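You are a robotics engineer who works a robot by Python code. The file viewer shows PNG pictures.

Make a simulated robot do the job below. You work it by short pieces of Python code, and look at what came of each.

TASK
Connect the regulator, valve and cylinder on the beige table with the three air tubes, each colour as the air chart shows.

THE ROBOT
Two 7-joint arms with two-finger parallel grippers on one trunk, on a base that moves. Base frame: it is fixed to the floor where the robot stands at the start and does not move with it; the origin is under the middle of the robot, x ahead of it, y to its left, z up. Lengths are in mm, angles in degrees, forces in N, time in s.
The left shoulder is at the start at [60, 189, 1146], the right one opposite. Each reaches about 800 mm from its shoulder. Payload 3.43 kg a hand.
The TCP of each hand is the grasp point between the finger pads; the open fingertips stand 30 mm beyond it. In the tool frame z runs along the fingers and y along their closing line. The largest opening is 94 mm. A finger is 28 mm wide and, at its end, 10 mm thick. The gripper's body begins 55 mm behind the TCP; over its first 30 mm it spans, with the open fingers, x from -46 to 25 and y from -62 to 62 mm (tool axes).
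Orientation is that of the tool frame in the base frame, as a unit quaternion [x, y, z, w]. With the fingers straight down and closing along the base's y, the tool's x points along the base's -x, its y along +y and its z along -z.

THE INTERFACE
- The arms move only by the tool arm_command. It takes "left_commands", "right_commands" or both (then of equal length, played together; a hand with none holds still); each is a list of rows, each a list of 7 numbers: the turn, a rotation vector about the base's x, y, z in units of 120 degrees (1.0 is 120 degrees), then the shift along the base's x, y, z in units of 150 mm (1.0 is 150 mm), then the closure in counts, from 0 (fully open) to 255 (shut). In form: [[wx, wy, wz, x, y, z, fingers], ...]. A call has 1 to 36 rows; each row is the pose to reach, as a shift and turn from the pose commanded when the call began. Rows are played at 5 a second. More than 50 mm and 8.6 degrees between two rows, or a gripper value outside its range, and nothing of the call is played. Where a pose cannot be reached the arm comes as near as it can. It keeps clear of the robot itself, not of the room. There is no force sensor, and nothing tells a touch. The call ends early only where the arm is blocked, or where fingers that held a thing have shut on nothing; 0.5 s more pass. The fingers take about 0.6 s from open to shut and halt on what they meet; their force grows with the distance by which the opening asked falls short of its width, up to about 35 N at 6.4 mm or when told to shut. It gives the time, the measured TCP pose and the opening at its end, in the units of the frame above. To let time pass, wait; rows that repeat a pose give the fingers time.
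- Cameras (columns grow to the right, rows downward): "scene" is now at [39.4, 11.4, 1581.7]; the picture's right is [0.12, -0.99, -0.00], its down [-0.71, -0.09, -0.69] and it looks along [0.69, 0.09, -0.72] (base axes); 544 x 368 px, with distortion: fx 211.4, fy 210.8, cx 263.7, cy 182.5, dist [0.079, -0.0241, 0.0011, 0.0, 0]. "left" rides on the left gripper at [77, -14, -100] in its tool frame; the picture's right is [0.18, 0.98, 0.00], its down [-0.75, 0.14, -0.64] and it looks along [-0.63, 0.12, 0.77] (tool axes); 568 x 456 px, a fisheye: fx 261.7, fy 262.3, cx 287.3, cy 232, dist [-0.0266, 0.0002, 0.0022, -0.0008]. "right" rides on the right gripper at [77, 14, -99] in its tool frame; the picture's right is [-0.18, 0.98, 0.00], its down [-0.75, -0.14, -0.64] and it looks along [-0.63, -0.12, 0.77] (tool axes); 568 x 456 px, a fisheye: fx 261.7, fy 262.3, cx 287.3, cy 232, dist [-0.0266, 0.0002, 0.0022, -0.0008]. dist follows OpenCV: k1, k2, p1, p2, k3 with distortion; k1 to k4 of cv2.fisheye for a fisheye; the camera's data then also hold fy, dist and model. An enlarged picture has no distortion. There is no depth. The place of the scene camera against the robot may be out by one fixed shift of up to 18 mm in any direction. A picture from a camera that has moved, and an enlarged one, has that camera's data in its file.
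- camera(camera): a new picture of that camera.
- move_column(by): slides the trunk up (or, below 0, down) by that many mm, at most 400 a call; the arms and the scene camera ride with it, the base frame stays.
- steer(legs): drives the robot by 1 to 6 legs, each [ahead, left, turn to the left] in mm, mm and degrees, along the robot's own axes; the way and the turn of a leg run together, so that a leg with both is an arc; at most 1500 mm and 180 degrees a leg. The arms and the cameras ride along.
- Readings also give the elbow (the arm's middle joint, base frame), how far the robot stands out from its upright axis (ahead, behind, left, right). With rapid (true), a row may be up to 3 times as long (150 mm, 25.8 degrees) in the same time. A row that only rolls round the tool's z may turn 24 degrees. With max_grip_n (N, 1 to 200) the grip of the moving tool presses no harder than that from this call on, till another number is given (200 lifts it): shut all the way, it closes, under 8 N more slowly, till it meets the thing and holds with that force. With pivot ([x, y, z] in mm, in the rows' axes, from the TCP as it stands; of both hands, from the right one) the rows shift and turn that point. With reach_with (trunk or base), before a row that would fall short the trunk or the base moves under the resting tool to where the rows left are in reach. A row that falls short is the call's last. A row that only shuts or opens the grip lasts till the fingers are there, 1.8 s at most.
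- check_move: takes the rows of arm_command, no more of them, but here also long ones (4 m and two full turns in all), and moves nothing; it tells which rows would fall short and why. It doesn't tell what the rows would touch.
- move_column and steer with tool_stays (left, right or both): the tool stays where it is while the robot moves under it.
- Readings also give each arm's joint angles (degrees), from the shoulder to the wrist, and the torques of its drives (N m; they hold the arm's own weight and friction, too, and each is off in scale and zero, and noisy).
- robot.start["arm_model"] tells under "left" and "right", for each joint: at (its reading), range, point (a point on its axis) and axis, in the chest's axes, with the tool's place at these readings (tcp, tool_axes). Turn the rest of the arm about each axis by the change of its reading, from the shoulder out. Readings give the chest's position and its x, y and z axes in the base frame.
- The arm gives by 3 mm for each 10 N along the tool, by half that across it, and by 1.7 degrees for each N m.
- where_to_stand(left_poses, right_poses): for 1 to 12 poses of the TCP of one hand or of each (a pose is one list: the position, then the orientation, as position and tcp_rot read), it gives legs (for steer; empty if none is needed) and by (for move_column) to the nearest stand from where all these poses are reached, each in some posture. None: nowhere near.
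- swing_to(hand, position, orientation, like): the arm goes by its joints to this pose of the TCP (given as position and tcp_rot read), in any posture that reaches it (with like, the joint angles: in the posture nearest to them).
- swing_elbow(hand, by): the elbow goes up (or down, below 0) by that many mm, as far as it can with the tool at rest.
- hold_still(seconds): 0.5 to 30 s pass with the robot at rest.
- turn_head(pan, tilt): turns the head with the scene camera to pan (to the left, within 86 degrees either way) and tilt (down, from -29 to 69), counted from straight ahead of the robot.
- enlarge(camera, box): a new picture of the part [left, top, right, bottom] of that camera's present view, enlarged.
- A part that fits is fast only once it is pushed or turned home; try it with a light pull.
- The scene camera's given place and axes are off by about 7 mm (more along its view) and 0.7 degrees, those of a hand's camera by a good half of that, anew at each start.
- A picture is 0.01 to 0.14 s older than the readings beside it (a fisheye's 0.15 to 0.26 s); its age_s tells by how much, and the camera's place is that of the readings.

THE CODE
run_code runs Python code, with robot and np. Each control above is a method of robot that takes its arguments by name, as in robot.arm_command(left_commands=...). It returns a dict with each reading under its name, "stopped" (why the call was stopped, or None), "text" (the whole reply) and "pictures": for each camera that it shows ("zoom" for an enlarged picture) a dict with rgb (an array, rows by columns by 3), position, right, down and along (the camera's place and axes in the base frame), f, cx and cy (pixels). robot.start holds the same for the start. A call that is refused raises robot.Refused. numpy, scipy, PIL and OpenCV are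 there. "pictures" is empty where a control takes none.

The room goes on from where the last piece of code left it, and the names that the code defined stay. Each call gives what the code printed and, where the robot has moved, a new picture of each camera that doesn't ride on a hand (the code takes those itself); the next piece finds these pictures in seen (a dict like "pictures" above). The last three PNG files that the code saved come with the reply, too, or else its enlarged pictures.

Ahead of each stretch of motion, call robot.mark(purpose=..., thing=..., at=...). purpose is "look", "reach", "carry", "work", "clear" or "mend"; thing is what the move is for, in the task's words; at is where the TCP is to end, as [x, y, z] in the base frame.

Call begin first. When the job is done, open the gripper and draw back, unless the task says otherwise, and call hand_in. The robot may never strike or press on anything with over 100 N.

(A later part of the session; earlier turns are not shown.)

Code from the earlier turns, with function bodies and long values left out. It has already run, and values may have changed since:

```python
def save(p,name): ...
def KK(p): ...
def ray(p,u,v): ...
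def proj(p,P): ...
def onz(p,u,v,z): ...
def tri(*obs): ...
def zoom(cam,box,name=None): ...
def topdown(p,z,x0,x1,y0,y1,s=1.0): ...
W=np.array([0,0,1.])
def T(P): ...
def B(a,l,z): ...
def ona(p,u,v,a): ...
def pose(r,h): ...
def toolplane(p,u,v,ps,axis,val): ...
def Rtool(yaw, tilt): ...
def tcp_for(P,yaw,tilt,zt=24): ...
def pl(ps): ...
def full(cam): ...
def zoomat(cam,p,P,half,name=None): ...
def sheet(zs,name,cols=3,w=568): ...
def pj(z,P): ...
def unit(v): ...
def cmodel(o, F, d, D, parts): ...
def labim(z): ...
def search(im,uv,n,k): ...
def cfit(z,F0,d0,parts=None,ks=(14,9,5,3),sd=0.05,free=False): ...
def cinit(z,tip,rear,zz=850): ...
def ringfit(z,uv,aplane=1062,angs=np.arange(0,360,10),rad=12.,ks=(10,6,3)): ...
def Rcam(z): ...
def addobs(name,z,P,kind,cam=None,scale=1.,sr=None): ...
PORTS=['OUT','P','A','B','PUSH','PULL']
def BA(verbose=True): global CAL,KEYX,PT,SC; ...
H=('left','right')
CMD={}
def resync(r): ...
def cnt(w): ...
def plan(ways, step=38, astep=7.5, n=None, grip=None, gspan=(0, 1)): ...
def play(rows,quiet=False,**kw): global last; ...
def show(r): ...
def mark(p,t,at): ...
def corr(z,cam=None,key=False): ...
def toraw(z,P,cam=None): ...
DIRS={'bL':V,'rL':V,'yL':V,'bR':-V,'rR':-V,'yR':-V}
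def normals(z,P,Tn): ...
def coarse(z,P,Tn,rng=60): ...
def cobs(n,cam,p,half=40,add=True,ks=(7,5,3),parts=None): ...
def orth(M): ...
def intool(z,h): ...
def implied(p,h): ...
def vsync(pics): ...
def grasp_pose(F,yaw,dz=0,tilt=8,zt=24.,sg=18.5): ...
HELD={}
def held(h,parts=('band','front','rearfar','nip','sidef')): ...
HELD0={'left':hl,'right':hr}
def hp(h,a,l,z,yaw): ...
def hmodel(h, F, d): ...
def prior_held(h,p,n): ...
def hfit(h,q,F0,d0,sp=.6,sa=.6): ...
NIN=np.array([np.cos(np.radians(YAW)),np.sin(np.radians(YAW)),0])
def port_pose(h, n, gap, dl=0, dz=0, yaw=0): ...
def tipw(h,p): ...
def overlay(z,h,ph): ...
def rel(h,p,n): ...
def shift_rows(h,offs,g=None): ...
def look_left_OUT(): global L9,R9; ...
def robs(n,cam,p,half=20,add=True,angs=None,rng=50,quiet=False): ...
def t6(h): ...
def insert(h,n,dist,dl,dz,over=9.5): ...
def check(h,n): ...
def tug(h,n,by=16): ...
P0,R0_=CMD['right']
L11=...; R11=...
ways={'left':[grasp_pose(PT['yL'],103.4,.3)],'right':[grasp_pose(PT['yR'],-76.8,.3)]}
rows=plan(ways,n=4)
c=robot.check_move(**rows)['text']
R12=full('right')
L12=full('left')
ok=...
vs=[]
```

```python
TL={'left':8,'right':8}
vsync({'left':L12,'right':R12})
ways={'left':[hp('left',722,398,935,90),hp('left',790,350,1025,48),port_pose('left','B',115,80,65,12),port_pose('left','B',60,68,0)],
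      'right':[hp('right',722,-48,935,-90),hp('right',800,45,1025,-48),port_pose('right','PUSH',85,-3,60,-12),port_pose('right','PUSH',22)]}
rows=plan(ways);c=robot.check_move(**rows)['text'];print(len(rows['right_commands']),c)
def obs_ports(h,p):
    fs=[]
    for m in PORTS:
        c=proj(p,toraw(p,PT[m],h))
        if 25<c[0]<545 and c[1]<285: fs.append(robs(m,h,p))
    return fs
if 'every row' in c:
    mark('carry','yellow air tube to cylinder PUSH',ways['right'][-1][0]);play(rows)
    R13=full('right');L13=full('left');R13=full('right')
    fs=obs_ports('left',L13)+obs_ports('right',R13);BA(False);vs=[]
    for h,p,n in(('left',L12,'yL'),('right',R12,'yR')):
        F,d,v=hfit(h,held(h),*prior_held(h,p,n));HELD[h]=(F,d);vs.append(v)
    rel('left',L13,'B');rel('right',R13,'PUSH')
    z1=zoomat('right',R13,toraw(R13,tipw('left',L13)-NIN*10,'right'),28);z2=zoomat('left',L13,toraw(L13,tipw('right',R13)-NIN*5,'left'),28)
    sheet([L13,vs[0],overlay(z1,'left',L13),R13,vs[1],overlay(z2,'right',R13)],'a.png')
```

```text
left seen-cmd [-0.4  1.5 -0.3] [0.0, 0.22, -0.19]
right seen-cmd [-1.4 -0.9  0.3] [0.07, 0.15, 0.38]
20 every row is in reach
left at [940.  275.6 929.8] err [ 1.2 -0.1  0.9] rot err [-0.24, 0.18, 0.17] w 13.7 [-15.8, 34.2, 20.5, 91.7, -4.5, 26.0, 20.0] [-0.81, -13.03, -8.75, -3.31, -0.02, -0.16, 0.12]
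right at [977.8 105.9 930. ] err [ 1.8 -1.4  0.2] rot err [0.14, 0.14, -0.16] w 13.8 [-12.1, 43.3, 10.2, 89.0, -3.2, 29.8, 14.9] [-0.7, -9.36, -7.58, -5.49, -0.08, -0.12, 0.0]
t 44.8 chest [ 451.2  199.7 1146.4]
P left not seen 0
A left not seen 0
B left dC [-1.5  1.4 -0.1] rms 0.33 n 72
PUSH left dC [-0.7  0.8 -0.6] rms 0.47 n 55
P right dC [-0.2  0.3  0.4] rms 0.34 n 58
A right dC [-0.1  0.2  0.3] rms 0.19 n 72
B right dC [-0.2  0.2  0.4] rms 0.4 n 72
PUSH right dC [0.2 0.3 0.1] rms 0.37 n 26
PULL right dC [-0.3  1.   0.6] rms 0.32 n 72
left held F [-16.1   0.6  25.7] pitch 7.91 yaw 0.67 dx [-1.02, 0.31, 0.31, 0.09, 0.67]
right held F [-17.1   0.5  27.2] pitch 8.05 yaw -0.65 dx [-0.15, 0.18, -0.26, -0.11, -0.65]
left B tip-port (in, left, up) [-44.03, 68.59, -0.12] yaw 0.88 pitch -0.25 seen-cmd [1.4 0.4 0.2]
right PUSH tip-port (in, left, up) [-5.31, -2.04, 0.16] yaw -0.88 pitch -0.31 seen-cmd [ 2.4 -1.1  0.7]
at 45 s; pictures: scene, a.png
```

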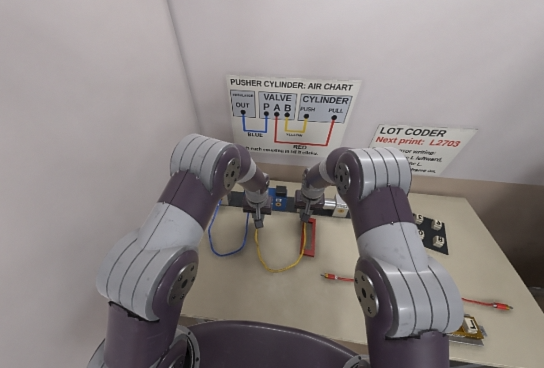

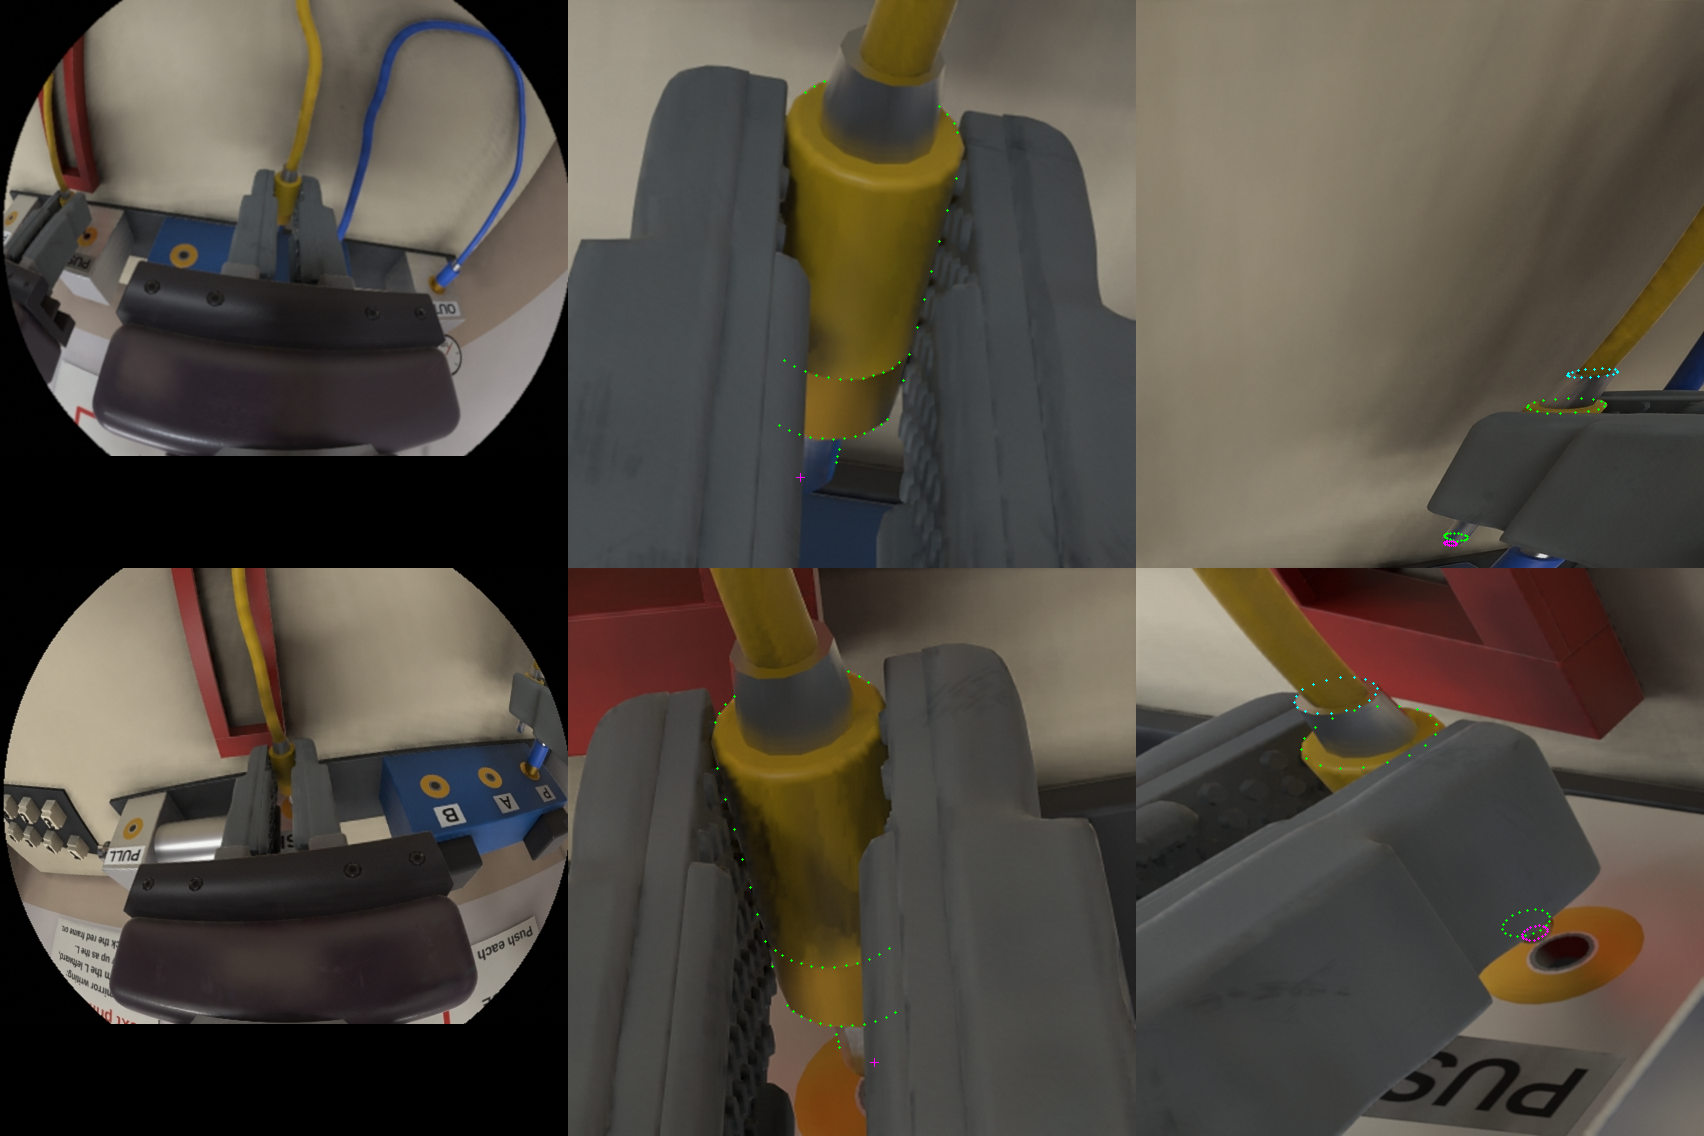

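```python
mark('work','yellow coupling into cylinder PUSH',port_pose('right','PUSH',0)[0])
insert('right','PUSH',5.3,1.7,-.3)
p=check('right','PUSH')
```

```text
entered, force ~ 3.0
left at [937.6 275.8 930.8] err [-1.1  0.1  1.9] rot err [-0.15, 0.05, 0.29] w 13.7 [-15.7, 34.6, 20.4, 91.3, -4.4, 26.3, 19.9] [-0.69, -13.16, -8.83, -3.1, 0.05, -0.21, 0.07]
right at [998.6 108.7 930.5] err [-6.2 -0.4  1. ] rot err [-0.11, 0.98, -0.18] w 13.8 [-11.7, 48.3, 7.8, 82.0, -2.5, 35.4, 13.8] [1.9, -11.99, -12.73, -15.15, -0.53, -5.12, -0.05]
t 47.1 chest [ 446.9  200.4 1145.8]
pressed, force ~ 21.7
right held F [-16.8   0.6  27.1] pitch 8.39 yaw -0.41 dx [-0.25, 0.12, 0.03, -0.34, 0.24]
right PUSH tip-port (in, left, up) [13.46, -0.08, -0.39] yaw -0.64 pitch -1.61 seen-cmd [-6.9 -1.   1.1]
at 47 s; pictures: scene, a.png
```

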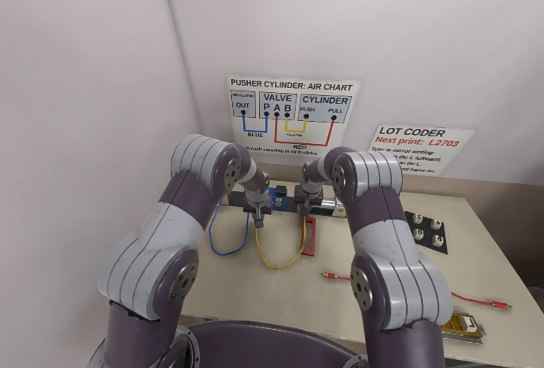

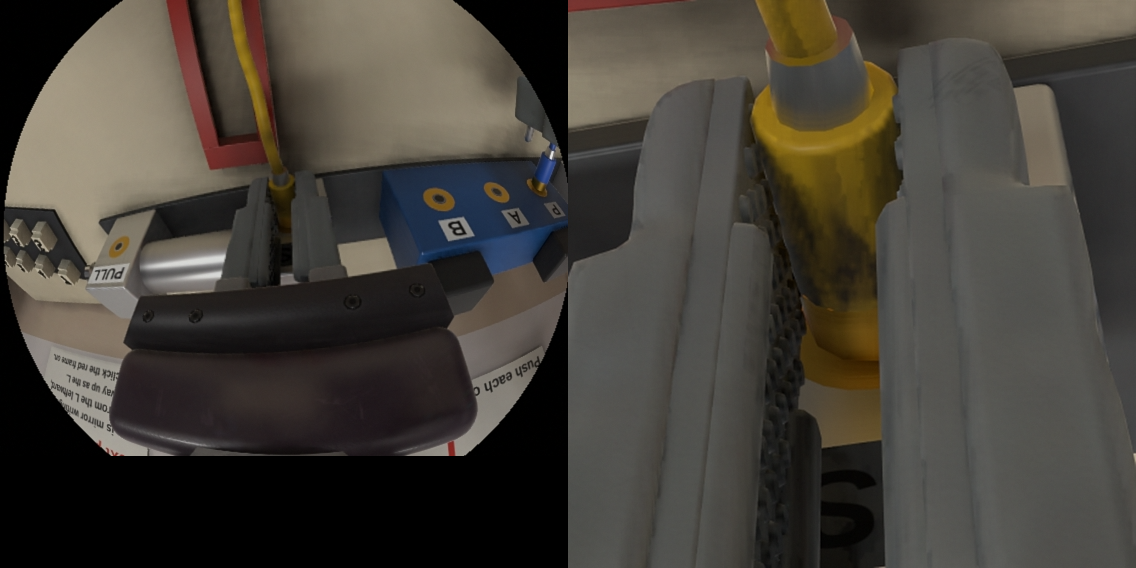

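```python
tug('right','PUSH',15.5);p=check('right','PUSH')
```

```text
left at [942.  276.1 929.7] err [3.3 0.4 0.8] rot err [-0.24, 0.29, 0.28] w 13.7 [-15.8, 34.2, 20.5, 91.7, -4.5, 26.1, 20.1] [-1.21, -13.34, -8.63, -3.09, -0.05, -0.25, 0.14]
right at [997.1 107.7 929.5] err [ 7.8 -1.4 -0. ] rot err [0.07, -0.54, -0.4] w 13.8 [-11.9, 45.6, 9.2, 85.3, -3.3, 31.5, 15.0] [-2.48, -9.59, -6.18, -2.06, 0.25, 1.95, -0.01]
t 48.1 chest [ 455.1  200.1 1145.5]
pull ~ 9.1
right held F [-16.9   0.7  26.9] pitch 8.02 yaw -0.32 dx [-0.19, 0.25, 0.28, 0.03, 0.33]
right PUSH tip-port (in, left, up) [13.09, -0.62, -0.04] yaw -0.61 pitch 0.25 seen-cmd [ 7.6 -1.6  0.3]
at 48 s; pictures: scene, a.png
```

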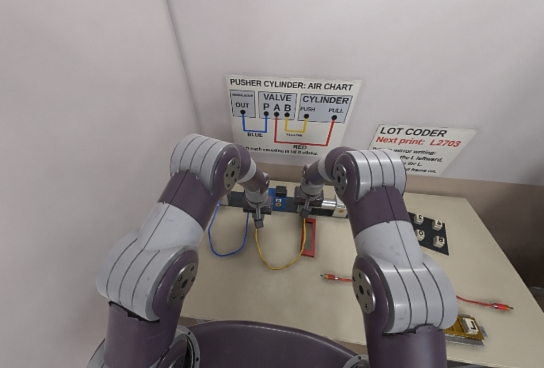

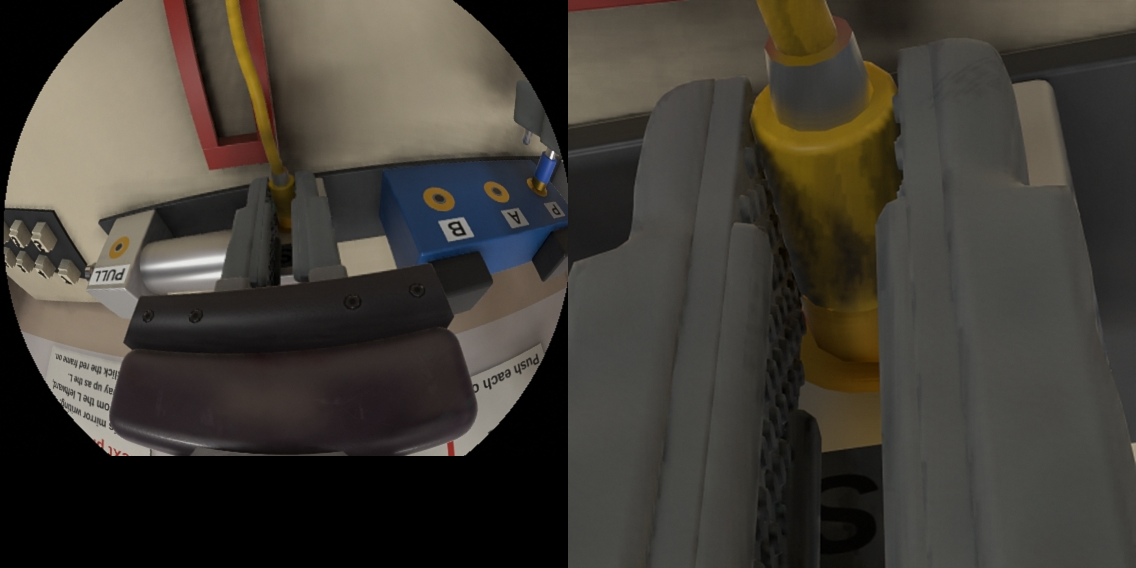

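```python
mark('clear','yellow coupling at PUSH',CMD['right'][0]-NIN*25+W*40)
play(shift_rows('right',[(3,0,0)],g=round(cnt(36))),quiet=True)
vsync({'left':L13})
P0,R0_=CMD['right']
ways={'right':[(P0-NIN*26+W*42,R0_),(B(870,-190,1020),Rtool(13.6-45,8)),grasp_pose(PT['rR'],-78.3,50,sg=19.5)],
      'left':[CMD['left'],port_pose('left','B',48,25),port_pose('left','B',21)]}
rows=plan(ways,grip={'right':cnt(42)});c=robot.check_move(**rows)['text'];print(len(rows['right_commands']),c)
if 'every row' in c:
    mark('carry','yellow coupling to valve B (right hand on to the red tube)',ways['left'][-1][0]);play(rows)
    R14=full('right');L14=full('left')
    fs=obs_ports('left',L14);BA(False)
    F,d,v=hfit('left',held('left'),*prior_held('left',L12,'yL'));HELD['left']=(F,d);rel('left',L14,'B')
    sheet([L14,R14,v],'a.png')
```

```text
left seen-cmd [1.4 0.4 0.1] [-0.21, 0.23, 0.22]
22 every row is in reach
left at [974.8 207.5 931. ] err [-2.5 -0.2  2. ] rot err [-0.18, -0.16, 0.28] w 13.7 [-22.6, 43.9, 15.6, 78.4, -5.3, 34.6, 27.1] [-0.52, -15.27, -9.31, -3.82, 0.04, -0.22, 0.06]
right at [ 771.7 -438.9  941.9] err [ 1.5 -1.2  0.4] rot err [-0.06, 0.08, -0.16] w 41.8 [58.2, 48.9, 8.8, 75.5, -6.9, 40.2, 38.9] [-0.56, -10.27, -8.09, -6.08, -0.05, -0.01, -0.08]
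t 54.6 chest [ 449.8  197.3 1146.9]
OUT left dC [ 0.   0.1 -0.3] rms 0.3 n 58
P left dC [-0.5 -0.5  0.4] rms 0.38 n 54
A left dC [-0.7 -0.5  0.5] rms 0.19 n 51
B left dC [ 0.1 -0.1  0. ] rms 0.26 n 20
PUSH left dC [-0.  -0.5  0.2] rms 0.4 n 56
PULL left dC [ 0.8 -1.7 -0.2] rms 0.31 n 67
left held F [-16.    0.4  25.5] pitch 7.8 yaw 0.07 dx [-1.12, 0.07, 0.49, 0.21, 0.07]
left B tip-port (in, left, up) [-9.13, -0.7, 0.39] yaw 0.3 pitch 0.34 seen-cmd [-2.2 -0.6  0.1]
at 55 s; pictures: scene, a.png
```

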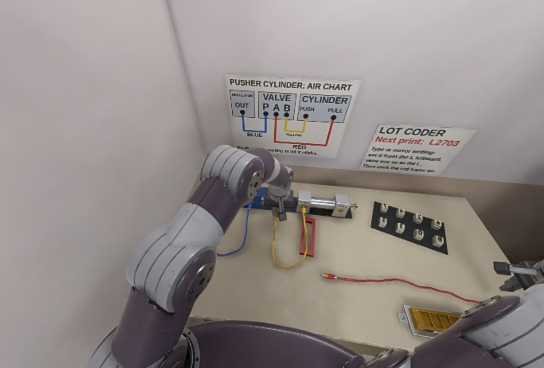

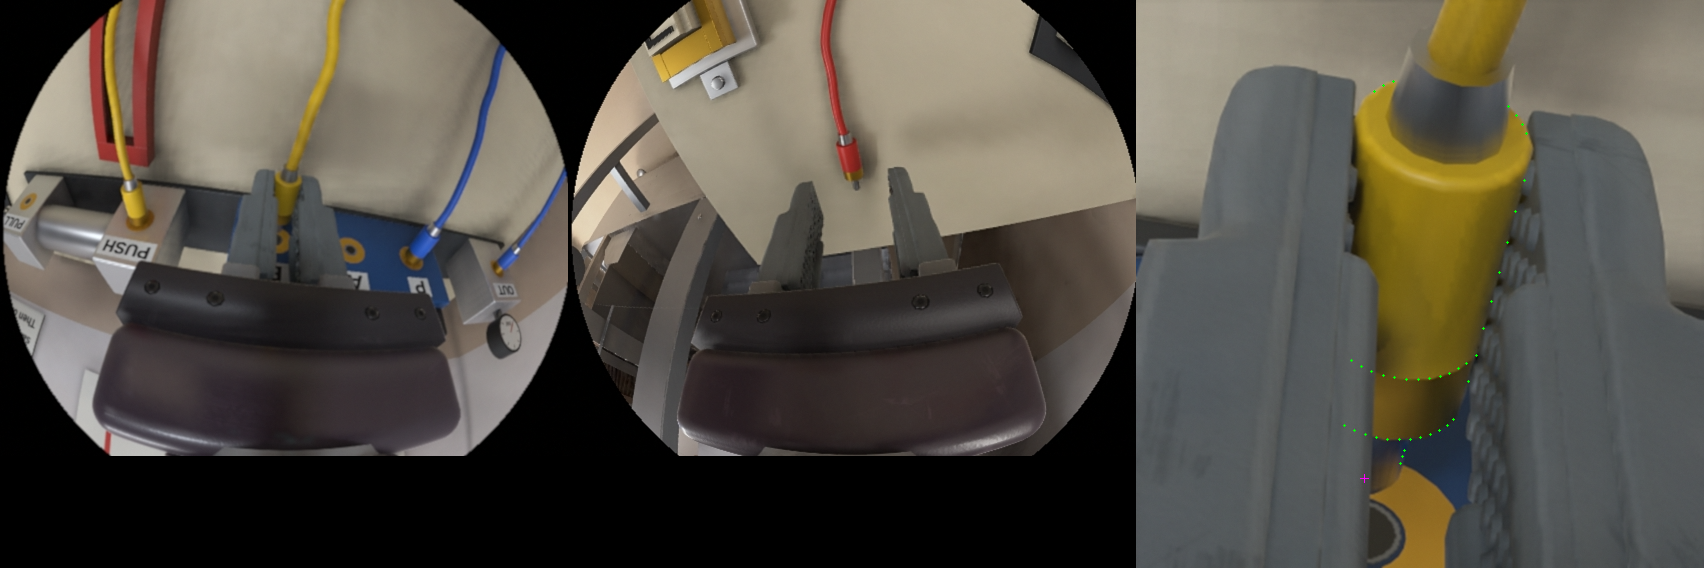

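```python
mark('work','yellow coupling into valve B',port_pose('left','B',0)[0])
insert('left','B',9.1,.6,-.5)
p=check('left','B')
```

```text
entered, force ~ 2.7
left at [1000.8  206.6  930.4] err [-9.1 -1.9  1.9] rot err [0.07, 0.86, 0.06] w 13.7 [-21.1, 50.2, 12.2, 70.3, -3.8, 40.8, 24.1] [5.32, -18.54, -14.93, -10.41, -1.42, -4.02, 0.16]
right at [ 768.8 -438.5  941.4] err [-1.4 -0.8 -0.1] rot err [-0.01, -0.17, -0.14] w 41.8 [58.1, 49.0, 8.8, 75.4, -7.0, 40.3, 39.0] [-0.61, -10.48, -7.94, -5.64, -0.04, -0.11, -0.09]
t 56.9 chest [ 446.1  197.  1146.4]
pressed, force ~ 16.5
B left not seen 13
left held F [-16.2   0.5  25.4] pitch 8.23 yaw 0.43 dx [0.12, 0.14, 0.12, -0.44, 0.36]
left B tip-port (in, left, up) [14.24, 0.32, -0.73] yaw 0.63 pitch -1.16 seen-cmd [-11.1  -0.4   0.5]
at 57 s; pictures: scene, a.png
```

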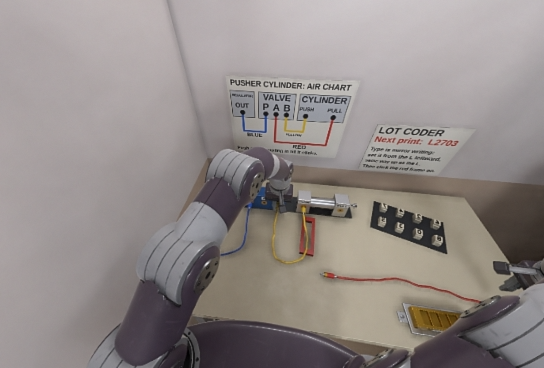

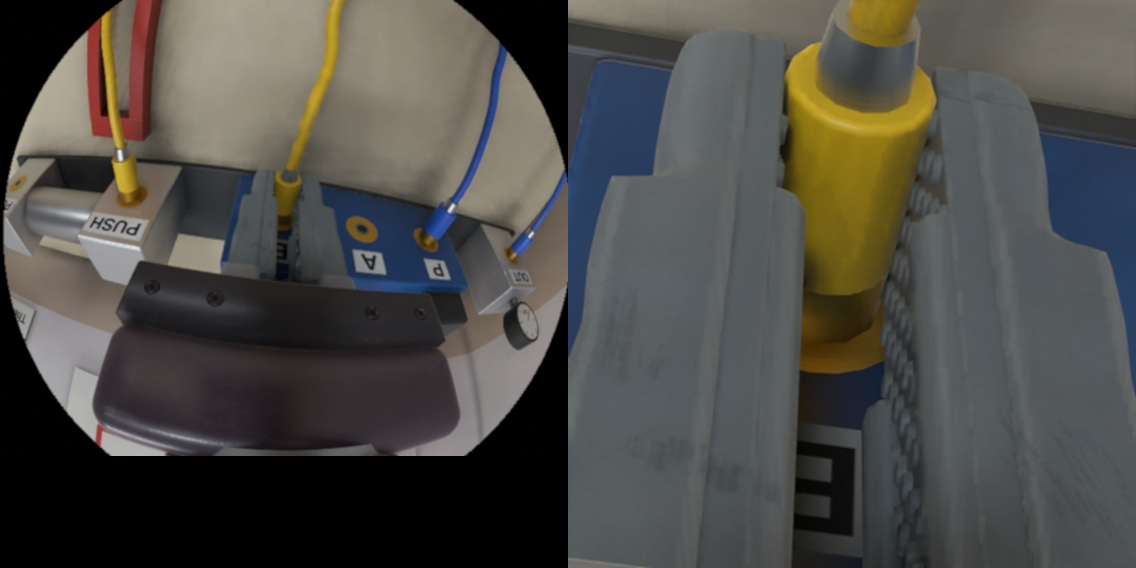

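```python
tug('left','B',15.5);p=check('left','B')
```

```text
left at [998.2 207.7 929.5] err [ 3.7 -0.7  1. ] rot err [-0.12, -0.74, 0.17] w 13.7 [-21.6, 47.2, 14.0, 73.9, -5.2, 36.7, 25.7] [-2.69, -13.88, -7.08, -0.96, 0.53, 1.77, 0.09]
right at [ 773.6 -438.4  940.4] err [ 3.4 -0.7 -1.1] rot err [0.01, -0.01, -0.22] w 41.8 [58.2, 48.8, 8.8, 75.6, -6.9, 40.2, 38.9] [-0.21, -10.55, -7.78, -5.65, -0.01, -0.16, -0.07]
t 57.9 chest [ 452.2  197.7 1146.3]
pull ~ 8.3
B left not seen 13
left held F [-15.9   0.2  25. ] pitch 7.95 yaw -0.03 dx [-0.23, -0.14, 0.53, -0.15, -0.1]
left B tip-port (in, left, up) [13.91, -0.03, 0.11] yaw 0.06 pitch 0.88 seen-cmd [ 3.8 -0.1 -0.3]
at 58 s; pictures: scene, a.png
```

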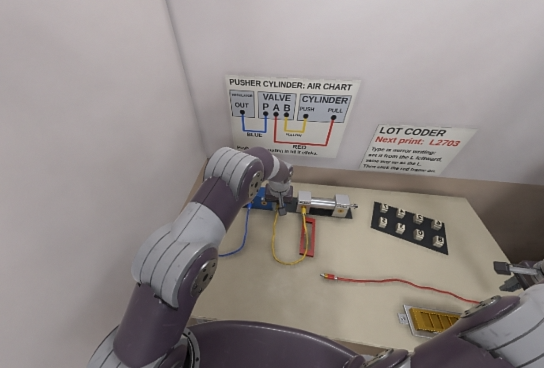

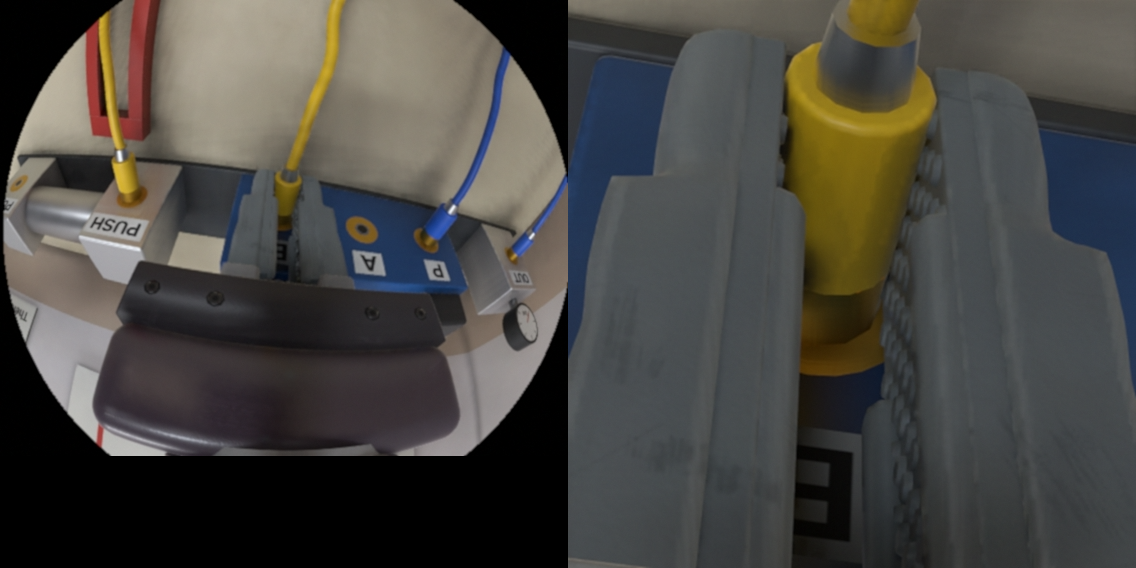

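```python
mark('clear','yellow coupling at B',CMD['left'][0]-NIN*25+W*40)
play(shift_rows('left',[(3,0,0)],g=round(cnt(36))),quiet=True)
P0,R0_=CMD['left']
ways={'left':[(P0-NIN*28+W*42,R0_),(B(880,120,990),Rtool(13.6+42,8)),grasp_pose(PT['rL'],101.9,45,sg=19.5)]}
rows=plan(ways,grip={'left':cnt(42)});c=robot.check_move(**rows)['text'];print(len(rows['left_commands']),c)
if 'every row' in c:
    mark('reach','red air tube, left coupling',ways['left'][-1][0]);play(rows)
    R15=full('right');L15=full('left');S15=full('scene');R15=full('right')
    fs=[cobs('rL','left',L15),cobs('rR','right',R15)]
    sheet([L15,R15]+[f['vis'] for f in fs],'a.png',2)
```

```text
19 every row is in reach
left at [779.4  16.6 938.5] err [-2.  -0.2  1.8] rot err [0.24, 0.03, 0.07] w 41.6 [-56.2, 43.9, 16.6, 74.6, -6.2, 51.8, 148.7] [-0.35, -14.37, -9.09, -3.57, 0.01, 0.0, 0.02]
right at [ 770.6 -437.8  941. ] err [ 0.4 -0.1 -0.5] rot err [0.08, -0.1, -0.14] w 41.8 [58.1, 48.8, 8.8, 75.6, -7.0, 40.2, 39.1] [-0.54, -9.87, -8.07, -6.1, -0.07, -0.04, -0.04]
t 62.9 chest [ 450.5  198.  1146. ]
rL left dF [-2.3  0.7 -1.4] dir [ 1.3 57.3 -0.3] rms 0.12
rR right dF [-0.2 -1.9  0.9] dir [ -1.9 -57.3  -0.2] rms 0.14
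at 63 s; pictures: scene, a.png
```

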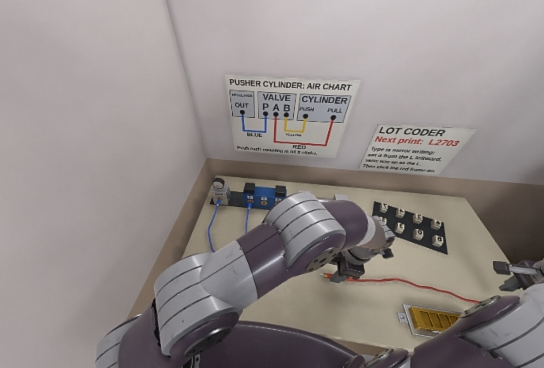

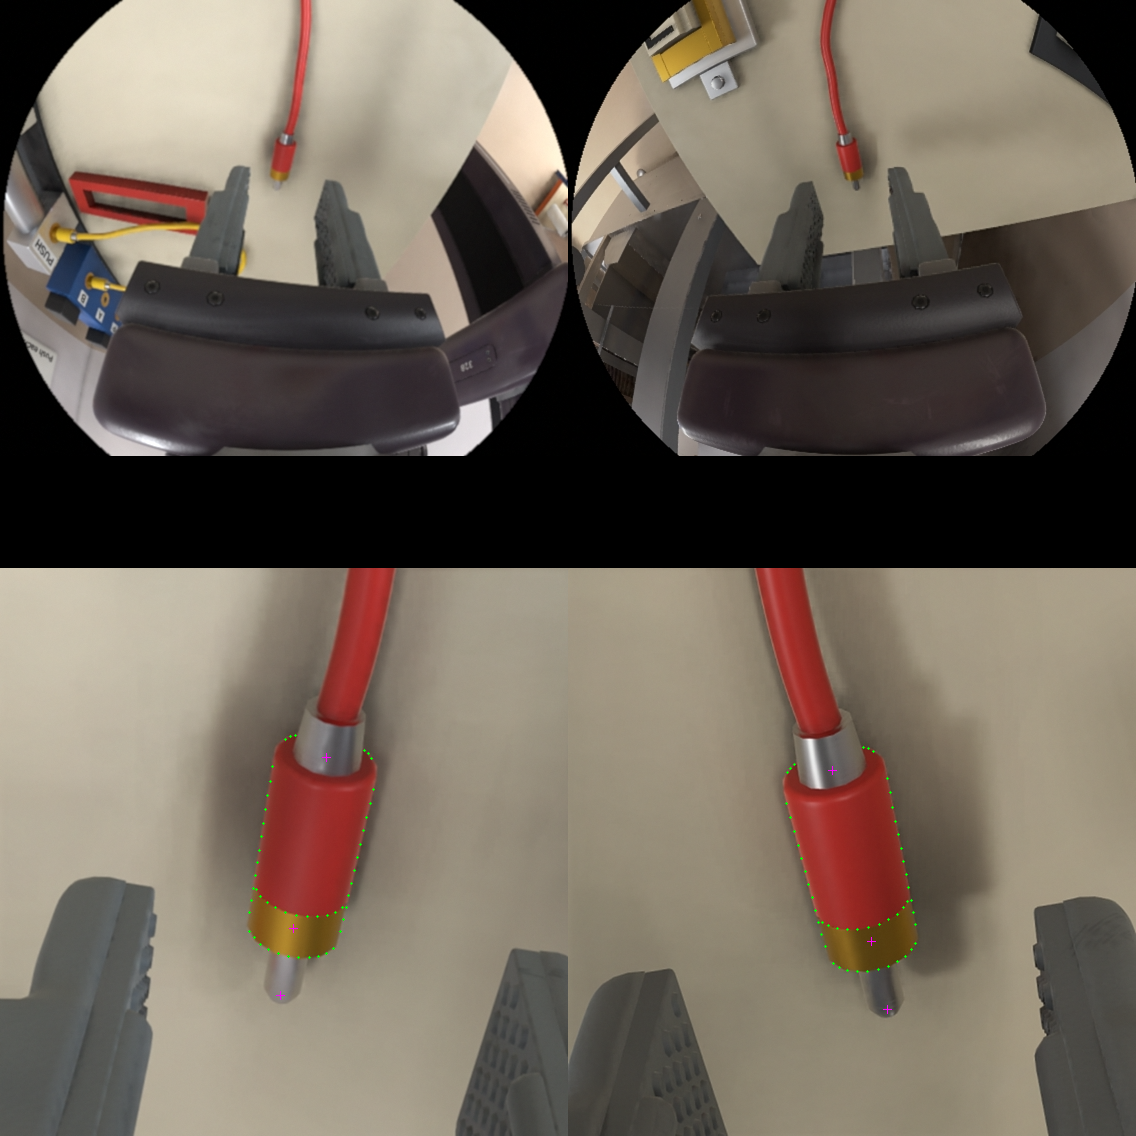

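```python
BA(False);vsync({'left':L15,'right':R15})
ways={'left':[grasp_pose(PT['rL'],102.0,.3,sg=19.5)],'right':[grasp_pose(PT['rR'],-78.4,.3,sg=19.5)]}
rows=plan(ways,n=4);c=robot.check_move(**rows)['text'];print(c)
mark('reach','red air tube, both couplings',ways['left'][-1][0]);play(rows)
L16=full('left');R16=full('right');L16=full('left')
fs=[cobs('rL','left',L16),cobs('rR','right',R16)];BA(False);ok=True
for h,p,n in(('left',L16,'rL'),('right',R16,'rR')):
    P,R=implied(p,h);g=R.inv().apply(PT[n]-DIRS[n]*19.5-P);print(h,'grip pt',g);ok&=abs(g[0])<2.5 and abs(g[1])<3 and g[2]<26.8
if ok: play({h+'_commands':[[0,0,0,0,0,0,255]] for h in H})
vs=[]
for h,p,n in(('left',L16,'rL'),('right',R16,'rR')):
    HELD0[h]=held(h);F,d,v=hfit(h,HELD0[h],*prior_held(h,p,n));HELD[h]=(F,d);vs.append(v)
sheet(vs,'a.png',2)
```

```text
left seen-cmd [-2.2  0.1  0.7] [0.3, -0.07, 0.04]
right seen-cmd [ 1.3 -0.7  0.3] [-0.0, 0.03, -0.29]
every row is in reach
left at [781.   15.9 891.9] err [-0.2 -0.8 -0. ] rot err [0.24, 0.04, -0.2] w 41.7 [-56.1, 49.2, 18.2, 72.1, -6.3, 47.1, 149.0] [-1.09, -14.94, -8.82, -3.26, 0.01, -0.06, 0.09]
right at [ 769.  -437.7  892.6] err [-1.   0.1  0.5] rot err [0.08, -0.1, -0.04] w 41.8 [58.3, 53.6, 11.0, 73.9, -7.8, 35.0, 40.0] [-0.45, -10.67, -7.85, -5.54, -0.11, -0.18, -0.04]
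t 64.1 chest [ 450.5  198.  1146.1]
rL left dF [ 0.   1.6 -1.4] dir [ 1.5 57.3 -0.4] rms 0.36
rR right dF [ 1.9  0.3 -1. ] dir [ -1.8 -57.3  -0.7] rms 0.34
left grip pt [-0.7 -0.9 22.6]
right grip pt [-0.1  0.  26.6]
left at [781.1  15.9 892. ] err [-0.1 -0.8  0.1] rot err [0.33, 0.11, -0.19] w 13.8 [-56.1, 49.3, 18.2, 72.0, -6.3, 47.3, 148.9] [-0.5, -14.89, -9.29, -3.43, 0.0, 0.01, 0.04]
right at [ 768.8 -436.3  892.9] err [-1.2  1.6  0.8] rot err [0.1, 0.06, -0.05] w 13.6 [58.2, 53.5, 11.0, 74.0, -7.9, 35.1, 40.1] [-0.1, -9.81, -7.89, -5.69, -0.05, -0.06, -0.08]
t 64.9 chest [ 450.6  198.  1146. ]
left held F [-20.4   0.   25.3] pitch 8.11 yaw 0.22 dx [0.4, -0.26, 0.08, -0.13, 0.22]
right held F [-19.4   1.1  28.2] pitch 7.95 yaw 1.38 dx [-0.16, 0.8, 1.18, 0.07, 1.38]
at 65 s; pictures: scene, a.png
```

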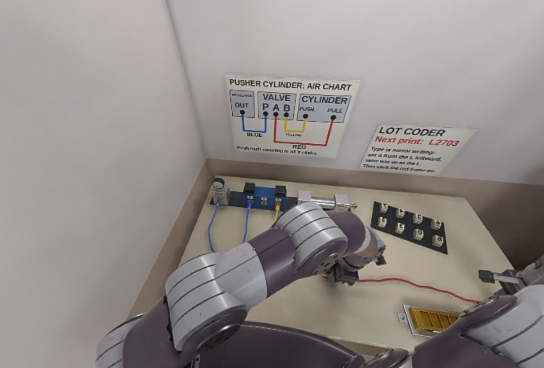

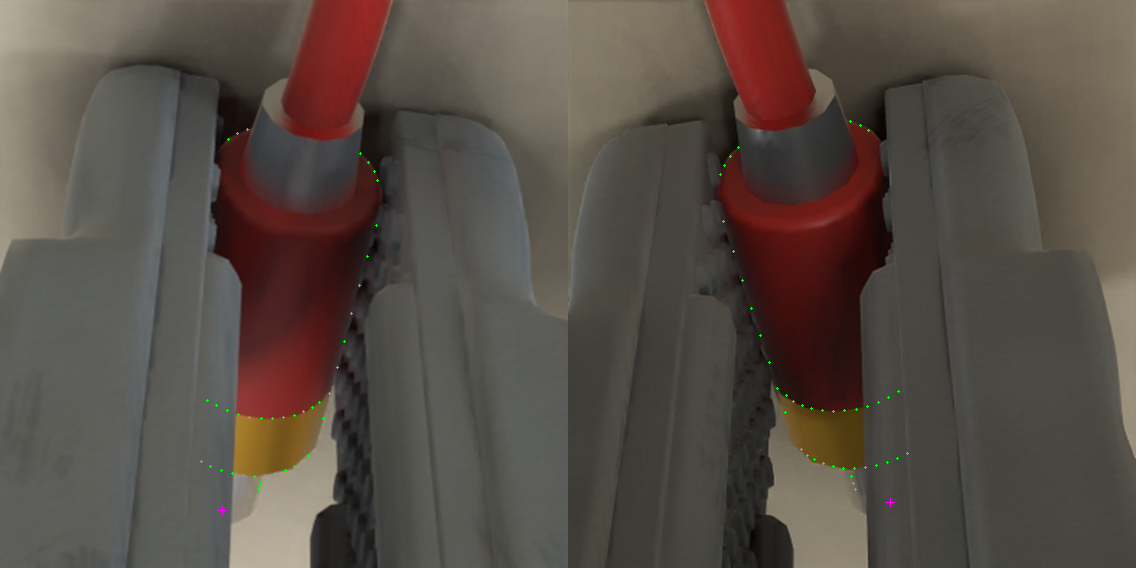

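```python
ways={'left':[hp('left',781,12,940,88),hp('left',790,25,1025,78),hp('left',850,215,1085,35),port_pose('left','A',50,0,70,6),port_pose('left','A',23)],
      'right':[hp('right',769,-432,940,-92),hp('right',785,-385,1025,-80),hp('right',850,-125,1085,-35),port_pose('right','PULL',50,-5,70,-6),port_pose('right','PULL',23)]}
rows=plan(ways);c=robot.check_move(**rows)['text'];print(len(rows['right_commands']),c)
if 'every row' in c:
    mark('carry','red air tube to valve A and cylinder PULL',ways['left'][-1][0]);play(rows)
    R17=full('right');L17=full('left');R17=full('right');S17=full('scene')
    fs=obs_ports('left',L17)+obs_ports('right',R17);BA(False);vs=[]
    for h,p,n in(('left',L16,'rL'),('right',R16,'rR')):
        hfit(h,held(h),*prior_held(h,p,n),3,.6)
        F,d,v=hfit(h,held(h),*prior_held(h,p,n));HELD[h]=(F,d);vs.append(v)
    rel('left',L17,'A');rel('right',R17,'PULL')
    z1=zoomat('scene',S17,toraw(S17,tipw('left',L17)-NIN*10,'scene'),28);z2=zoomat('scene',S17,toraw(S17,tipw('right',R17)-NIN*5,'scene'),28)
    sheet([L17,vs[0],overlay(z1,'left',L17),R17,vs[1],overlay(z2,'right',R17)],'a.png')
```

```text
22 left hand would fall short: row 5, 6, 7, 8, 9 (row 5: joint 6 at its end (1 is at the shoulder); short by 20.0 mm and 2.0 degrees; another posture of the arm reaches the last pose; with reach_with the robot looks for a place from which the rows are in reach)
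at 65 s; pictures: scene
```

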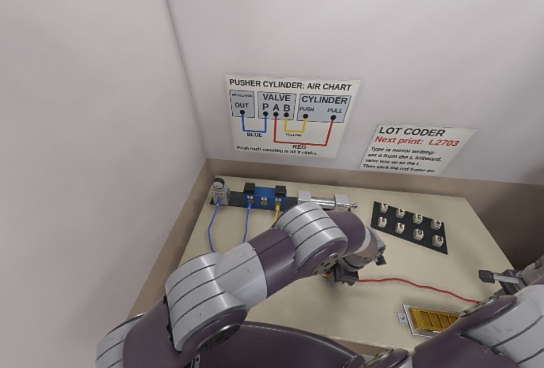

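```python
for t1,t2,t3 in((5,0,8),(3,-3,8),(2,-6,8),(0,-10,8)):
    ways['left'][0]=(B(781,12,940),Rtool(13.7+88,t1));ways['left'][1]=(B(790,30,1025),Rtool(13.7+76,t2));ways['left'][2]=(B(850,215,1085),Rtool(13.7+30,t3))
    rows=plan(ways);c=robot.check_move(**rows)['text'];print(len(rows['right_commands']),c)
    if 'every row' in c: break
if 'every row' in c:
    mark('carry','red air tube to valve A and cylinder PULL',ways['left'][-1][0]);play(rows)
    R17=full('right');L17=full('left');R17=full('right');S17=full('scene')
    fs=obs_ports('left',L17)+obs_ports('right',R17);BA(False);vs=[]
    for h,p,n in(('left',L16,'rL'),('right',R16,'rR')):
        hfit(h,held(h),*prior_held(h,p,n),3,.6)
        F,d,v=hfit(h,held(h),*prior_held(h,p,n));HELD[h]=(F,d);vs.append(v)
    rel('left',L17,'A');rel('right',R17,'PULL')
    z1=zoomat('scene',S17,toraw(S17,tipw('left',L17)-NIN*10,'scene'),28);z2=zoomat('scene',S17,toraw(S17,tipw('right',R17)-NIN*5,'scene'),28)
    sheet([L17,vs[0],overlay(z1,'left',L17),R17,vs[1],overlay(z2,'right',R17)],'a.png')
```

```text
22 every row is in reach
left at [972.5 264.8 927.9] err [ 1.7  1.7 -0.3] rot err [0.21, 0.22, 0.08] w 13.8 [-16.3, 38.8, 21.5, 81.1, -4.7, 30.9, 20.2] [-0.48, -14.16, -9.03, -3.43, -0.04, -0.25, 0.1]
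right at [971.4 -30.4 930.7] err [-1.   2.5 -0.5] rot err [0.19, -0.26, -0.27] w 13.6 [5.7, 38.1, 16.8, 90.1, 2.1, 26.7, -7.2] [-0.63, -9.34, -7.19, -4.73, -0.07, -0.2, -0.04]
t 69.7 chest [ 451.8  199.  1150.6]
OUT left dC [ 0.5  1.  -1.7] rms 0.38 n 56
P left dC [-0.5  0.3 -0.6] rms 0.36 n 25
A left dC [-0.6  0.6 -0.5] rms 0.23 n 26
B left dC [-0.2  0.8 -0.7] rms 0.42 n 56
PUSH left dC [ 0.2  0.2 -0.9] rms 0.16 n 57
B right dC [ 0.6 -0.7 -1.1] rms 0.22 n 53
PUSH right dC [ 0.2 -1.  -1.2] rms 0.34 n 53
PULL right dC [-0.7 -0.8 -0.7] rms 0.16 n 21
left held F [-20.8   0.2  25.7] pitch 8.2 yaw 0.57 dx [0.77, -0.11, -0.26, -0.23, 0.57]
left held F [-20.8   0.3  25.8] pitch 8.19 yaw 0.6 dx [0.81, -0.02, -0.39, -0.22, 0.6]
right held F [-19.3   0.5  28.1] pitch 8.15 yaw -0.57 dx [-0.28, 0.2, 1.21, -0.13, -0.57]
right held F [-19.7   0.4  28.7] pitch 8.1 yaw -0.65 dx [0.2, 0.09, 0.68, -0.08, -0.65]
left A tip-port (in, left, up) [-7.22, 1.4, -0.5] yaw 0.61 pitch -0.28 seen-cmd [ 1.5  1.  -0. ]
right PULL tip-port (in, left, up) [-10.17, 1.33, 2.9] yaw -0.9 pitch 0.16 seen-cmd [-1.7  2.2  3.1]
at 70 s; pictures: scene, a.png
```

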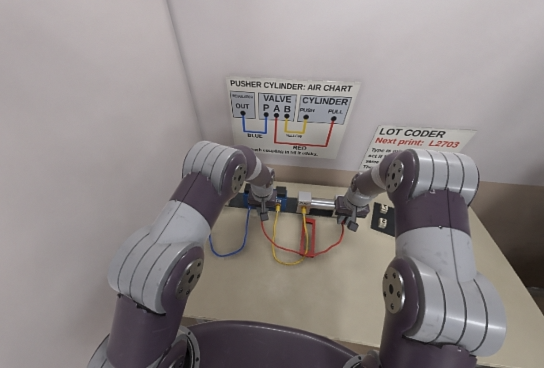

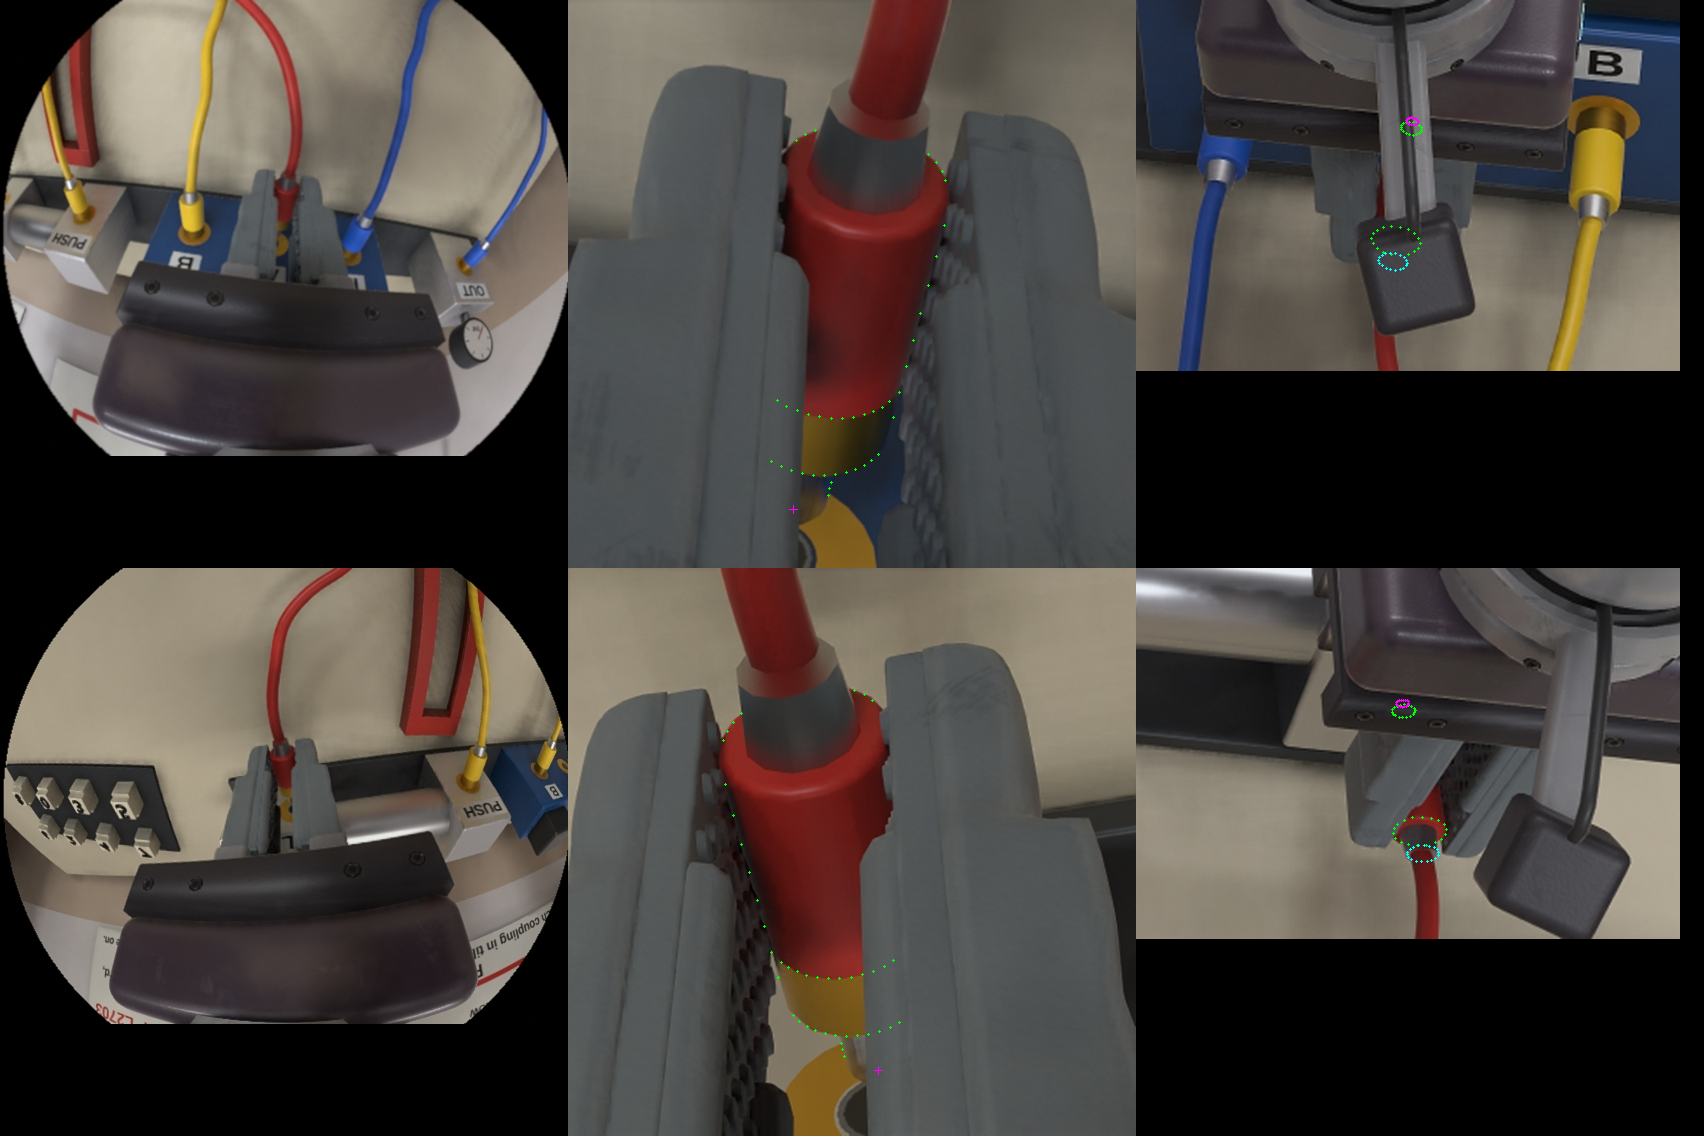

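```python
mark('work','red coupling into valve A',port_pose('left','A',0)[0])
insert('left','A',7.2,-1.3,.3)
p=check('left','A')
```

```text
entered, force ~ 1.5
left at [993.4 263.4 930.8] err [-8.   1.3  2.3] rot err [0.15, 0.7, -0.05] w 13.8 [-15.5, 44.2, 18.4, 74.3, -3.6, 36.2, 18.4] [1.47, -16.73, -13.3, -8.84, -0.48, -3.45, 0.02]
right at [969.8 -30.4 934.2] err [-2.7  2.6  3. ] rot err [0.2, -0.27, -0.39] w 13.6 [5.7, 38.4, 16.6, 89.6, 2.1, 27.1, -7.2] [-0.63, -8.96, -7.42, -5.27, -0.02, -0.18, -0.07]
t 72.0 chest [ 447.5  199.4 1150.3]
pressed, force ~ 13.9
left held F [-20.6   0.2  25.6] pitch 8.62 yaw 0.6 dx [-0.17, -0.07, 0.15, -0.43, -0.0]
left A tip-port (in, left, up) [13.96, 0.44, -0.53] yaw 0.63 pitch -1.29 seen-cmd [-7.6  1.3  0. ]
at 72 s; pictures: scene, a.png
```

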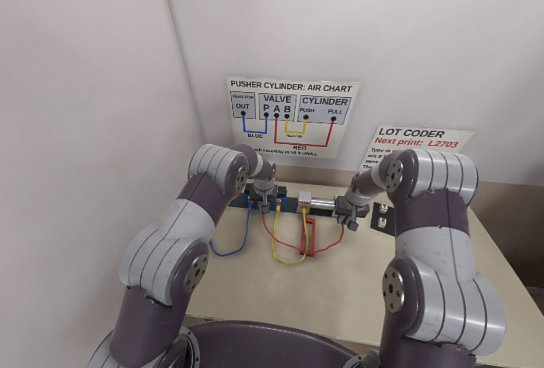

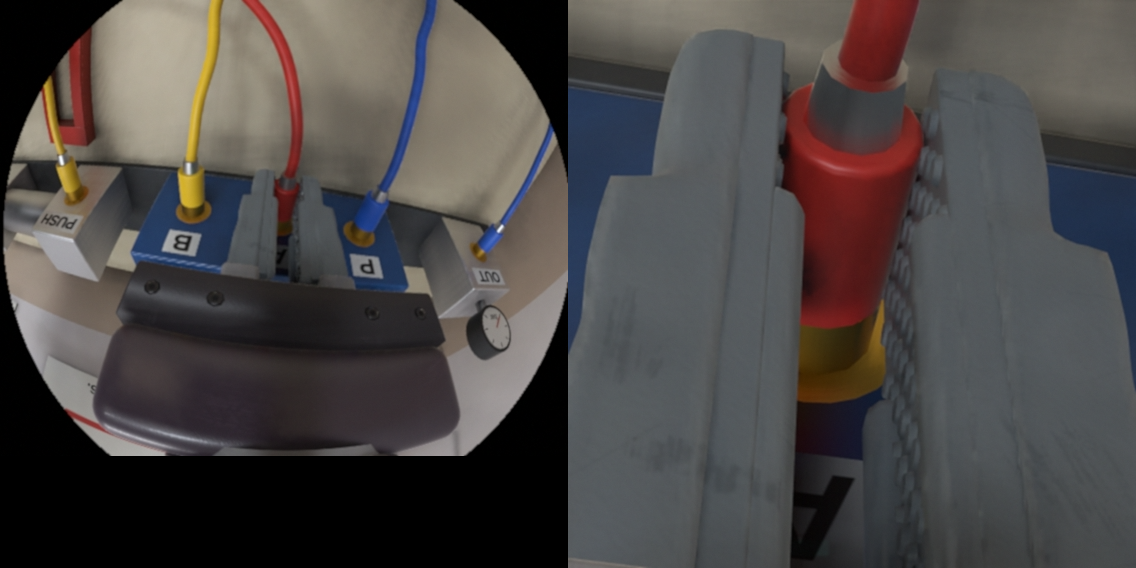

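```python
tug('left','A',14);p=check('left','A')
```

```text
left at [991.9 262.2 929.5] err [4.5 0.2 1. ] rot err [0.09, -0.57, 0.42] w 13.8 [-15.9, 41.5, 20.0, 77.4, -4.7, 32.7, 20.1] [-3.96, -13.31, -7.12, -0.62, 0.8, 1.56, -0.05]
right at [973.1 -29.4 932.4] err [0.7 3.6 1.2] rot err [0.31, -0.28, -0.38] w 13.6 [5.7, 37.9, 16.8, 90.3, 2.1, 26.7, -7.3] [-0.4, -9.23, -7.39, -4.84, -0.04, -0.15, -0.1]
t 73.1 chest [ 454.   198.9 1150.4]
pull ~ 7.4
left held F [-20.6   0.1  25.6] pitch 8.14 yaw 0.26 dx [-0.26, -0.13, 0.17, 0.05, -0.34]
left A tip-port (in, left, up) [13.24, 0.31, -0.24] yaw 0.58 pitch 0.48 seen-cmd [ 5.3  1.2 -0.8]
at 73 s; pictures: scene, a.png
```

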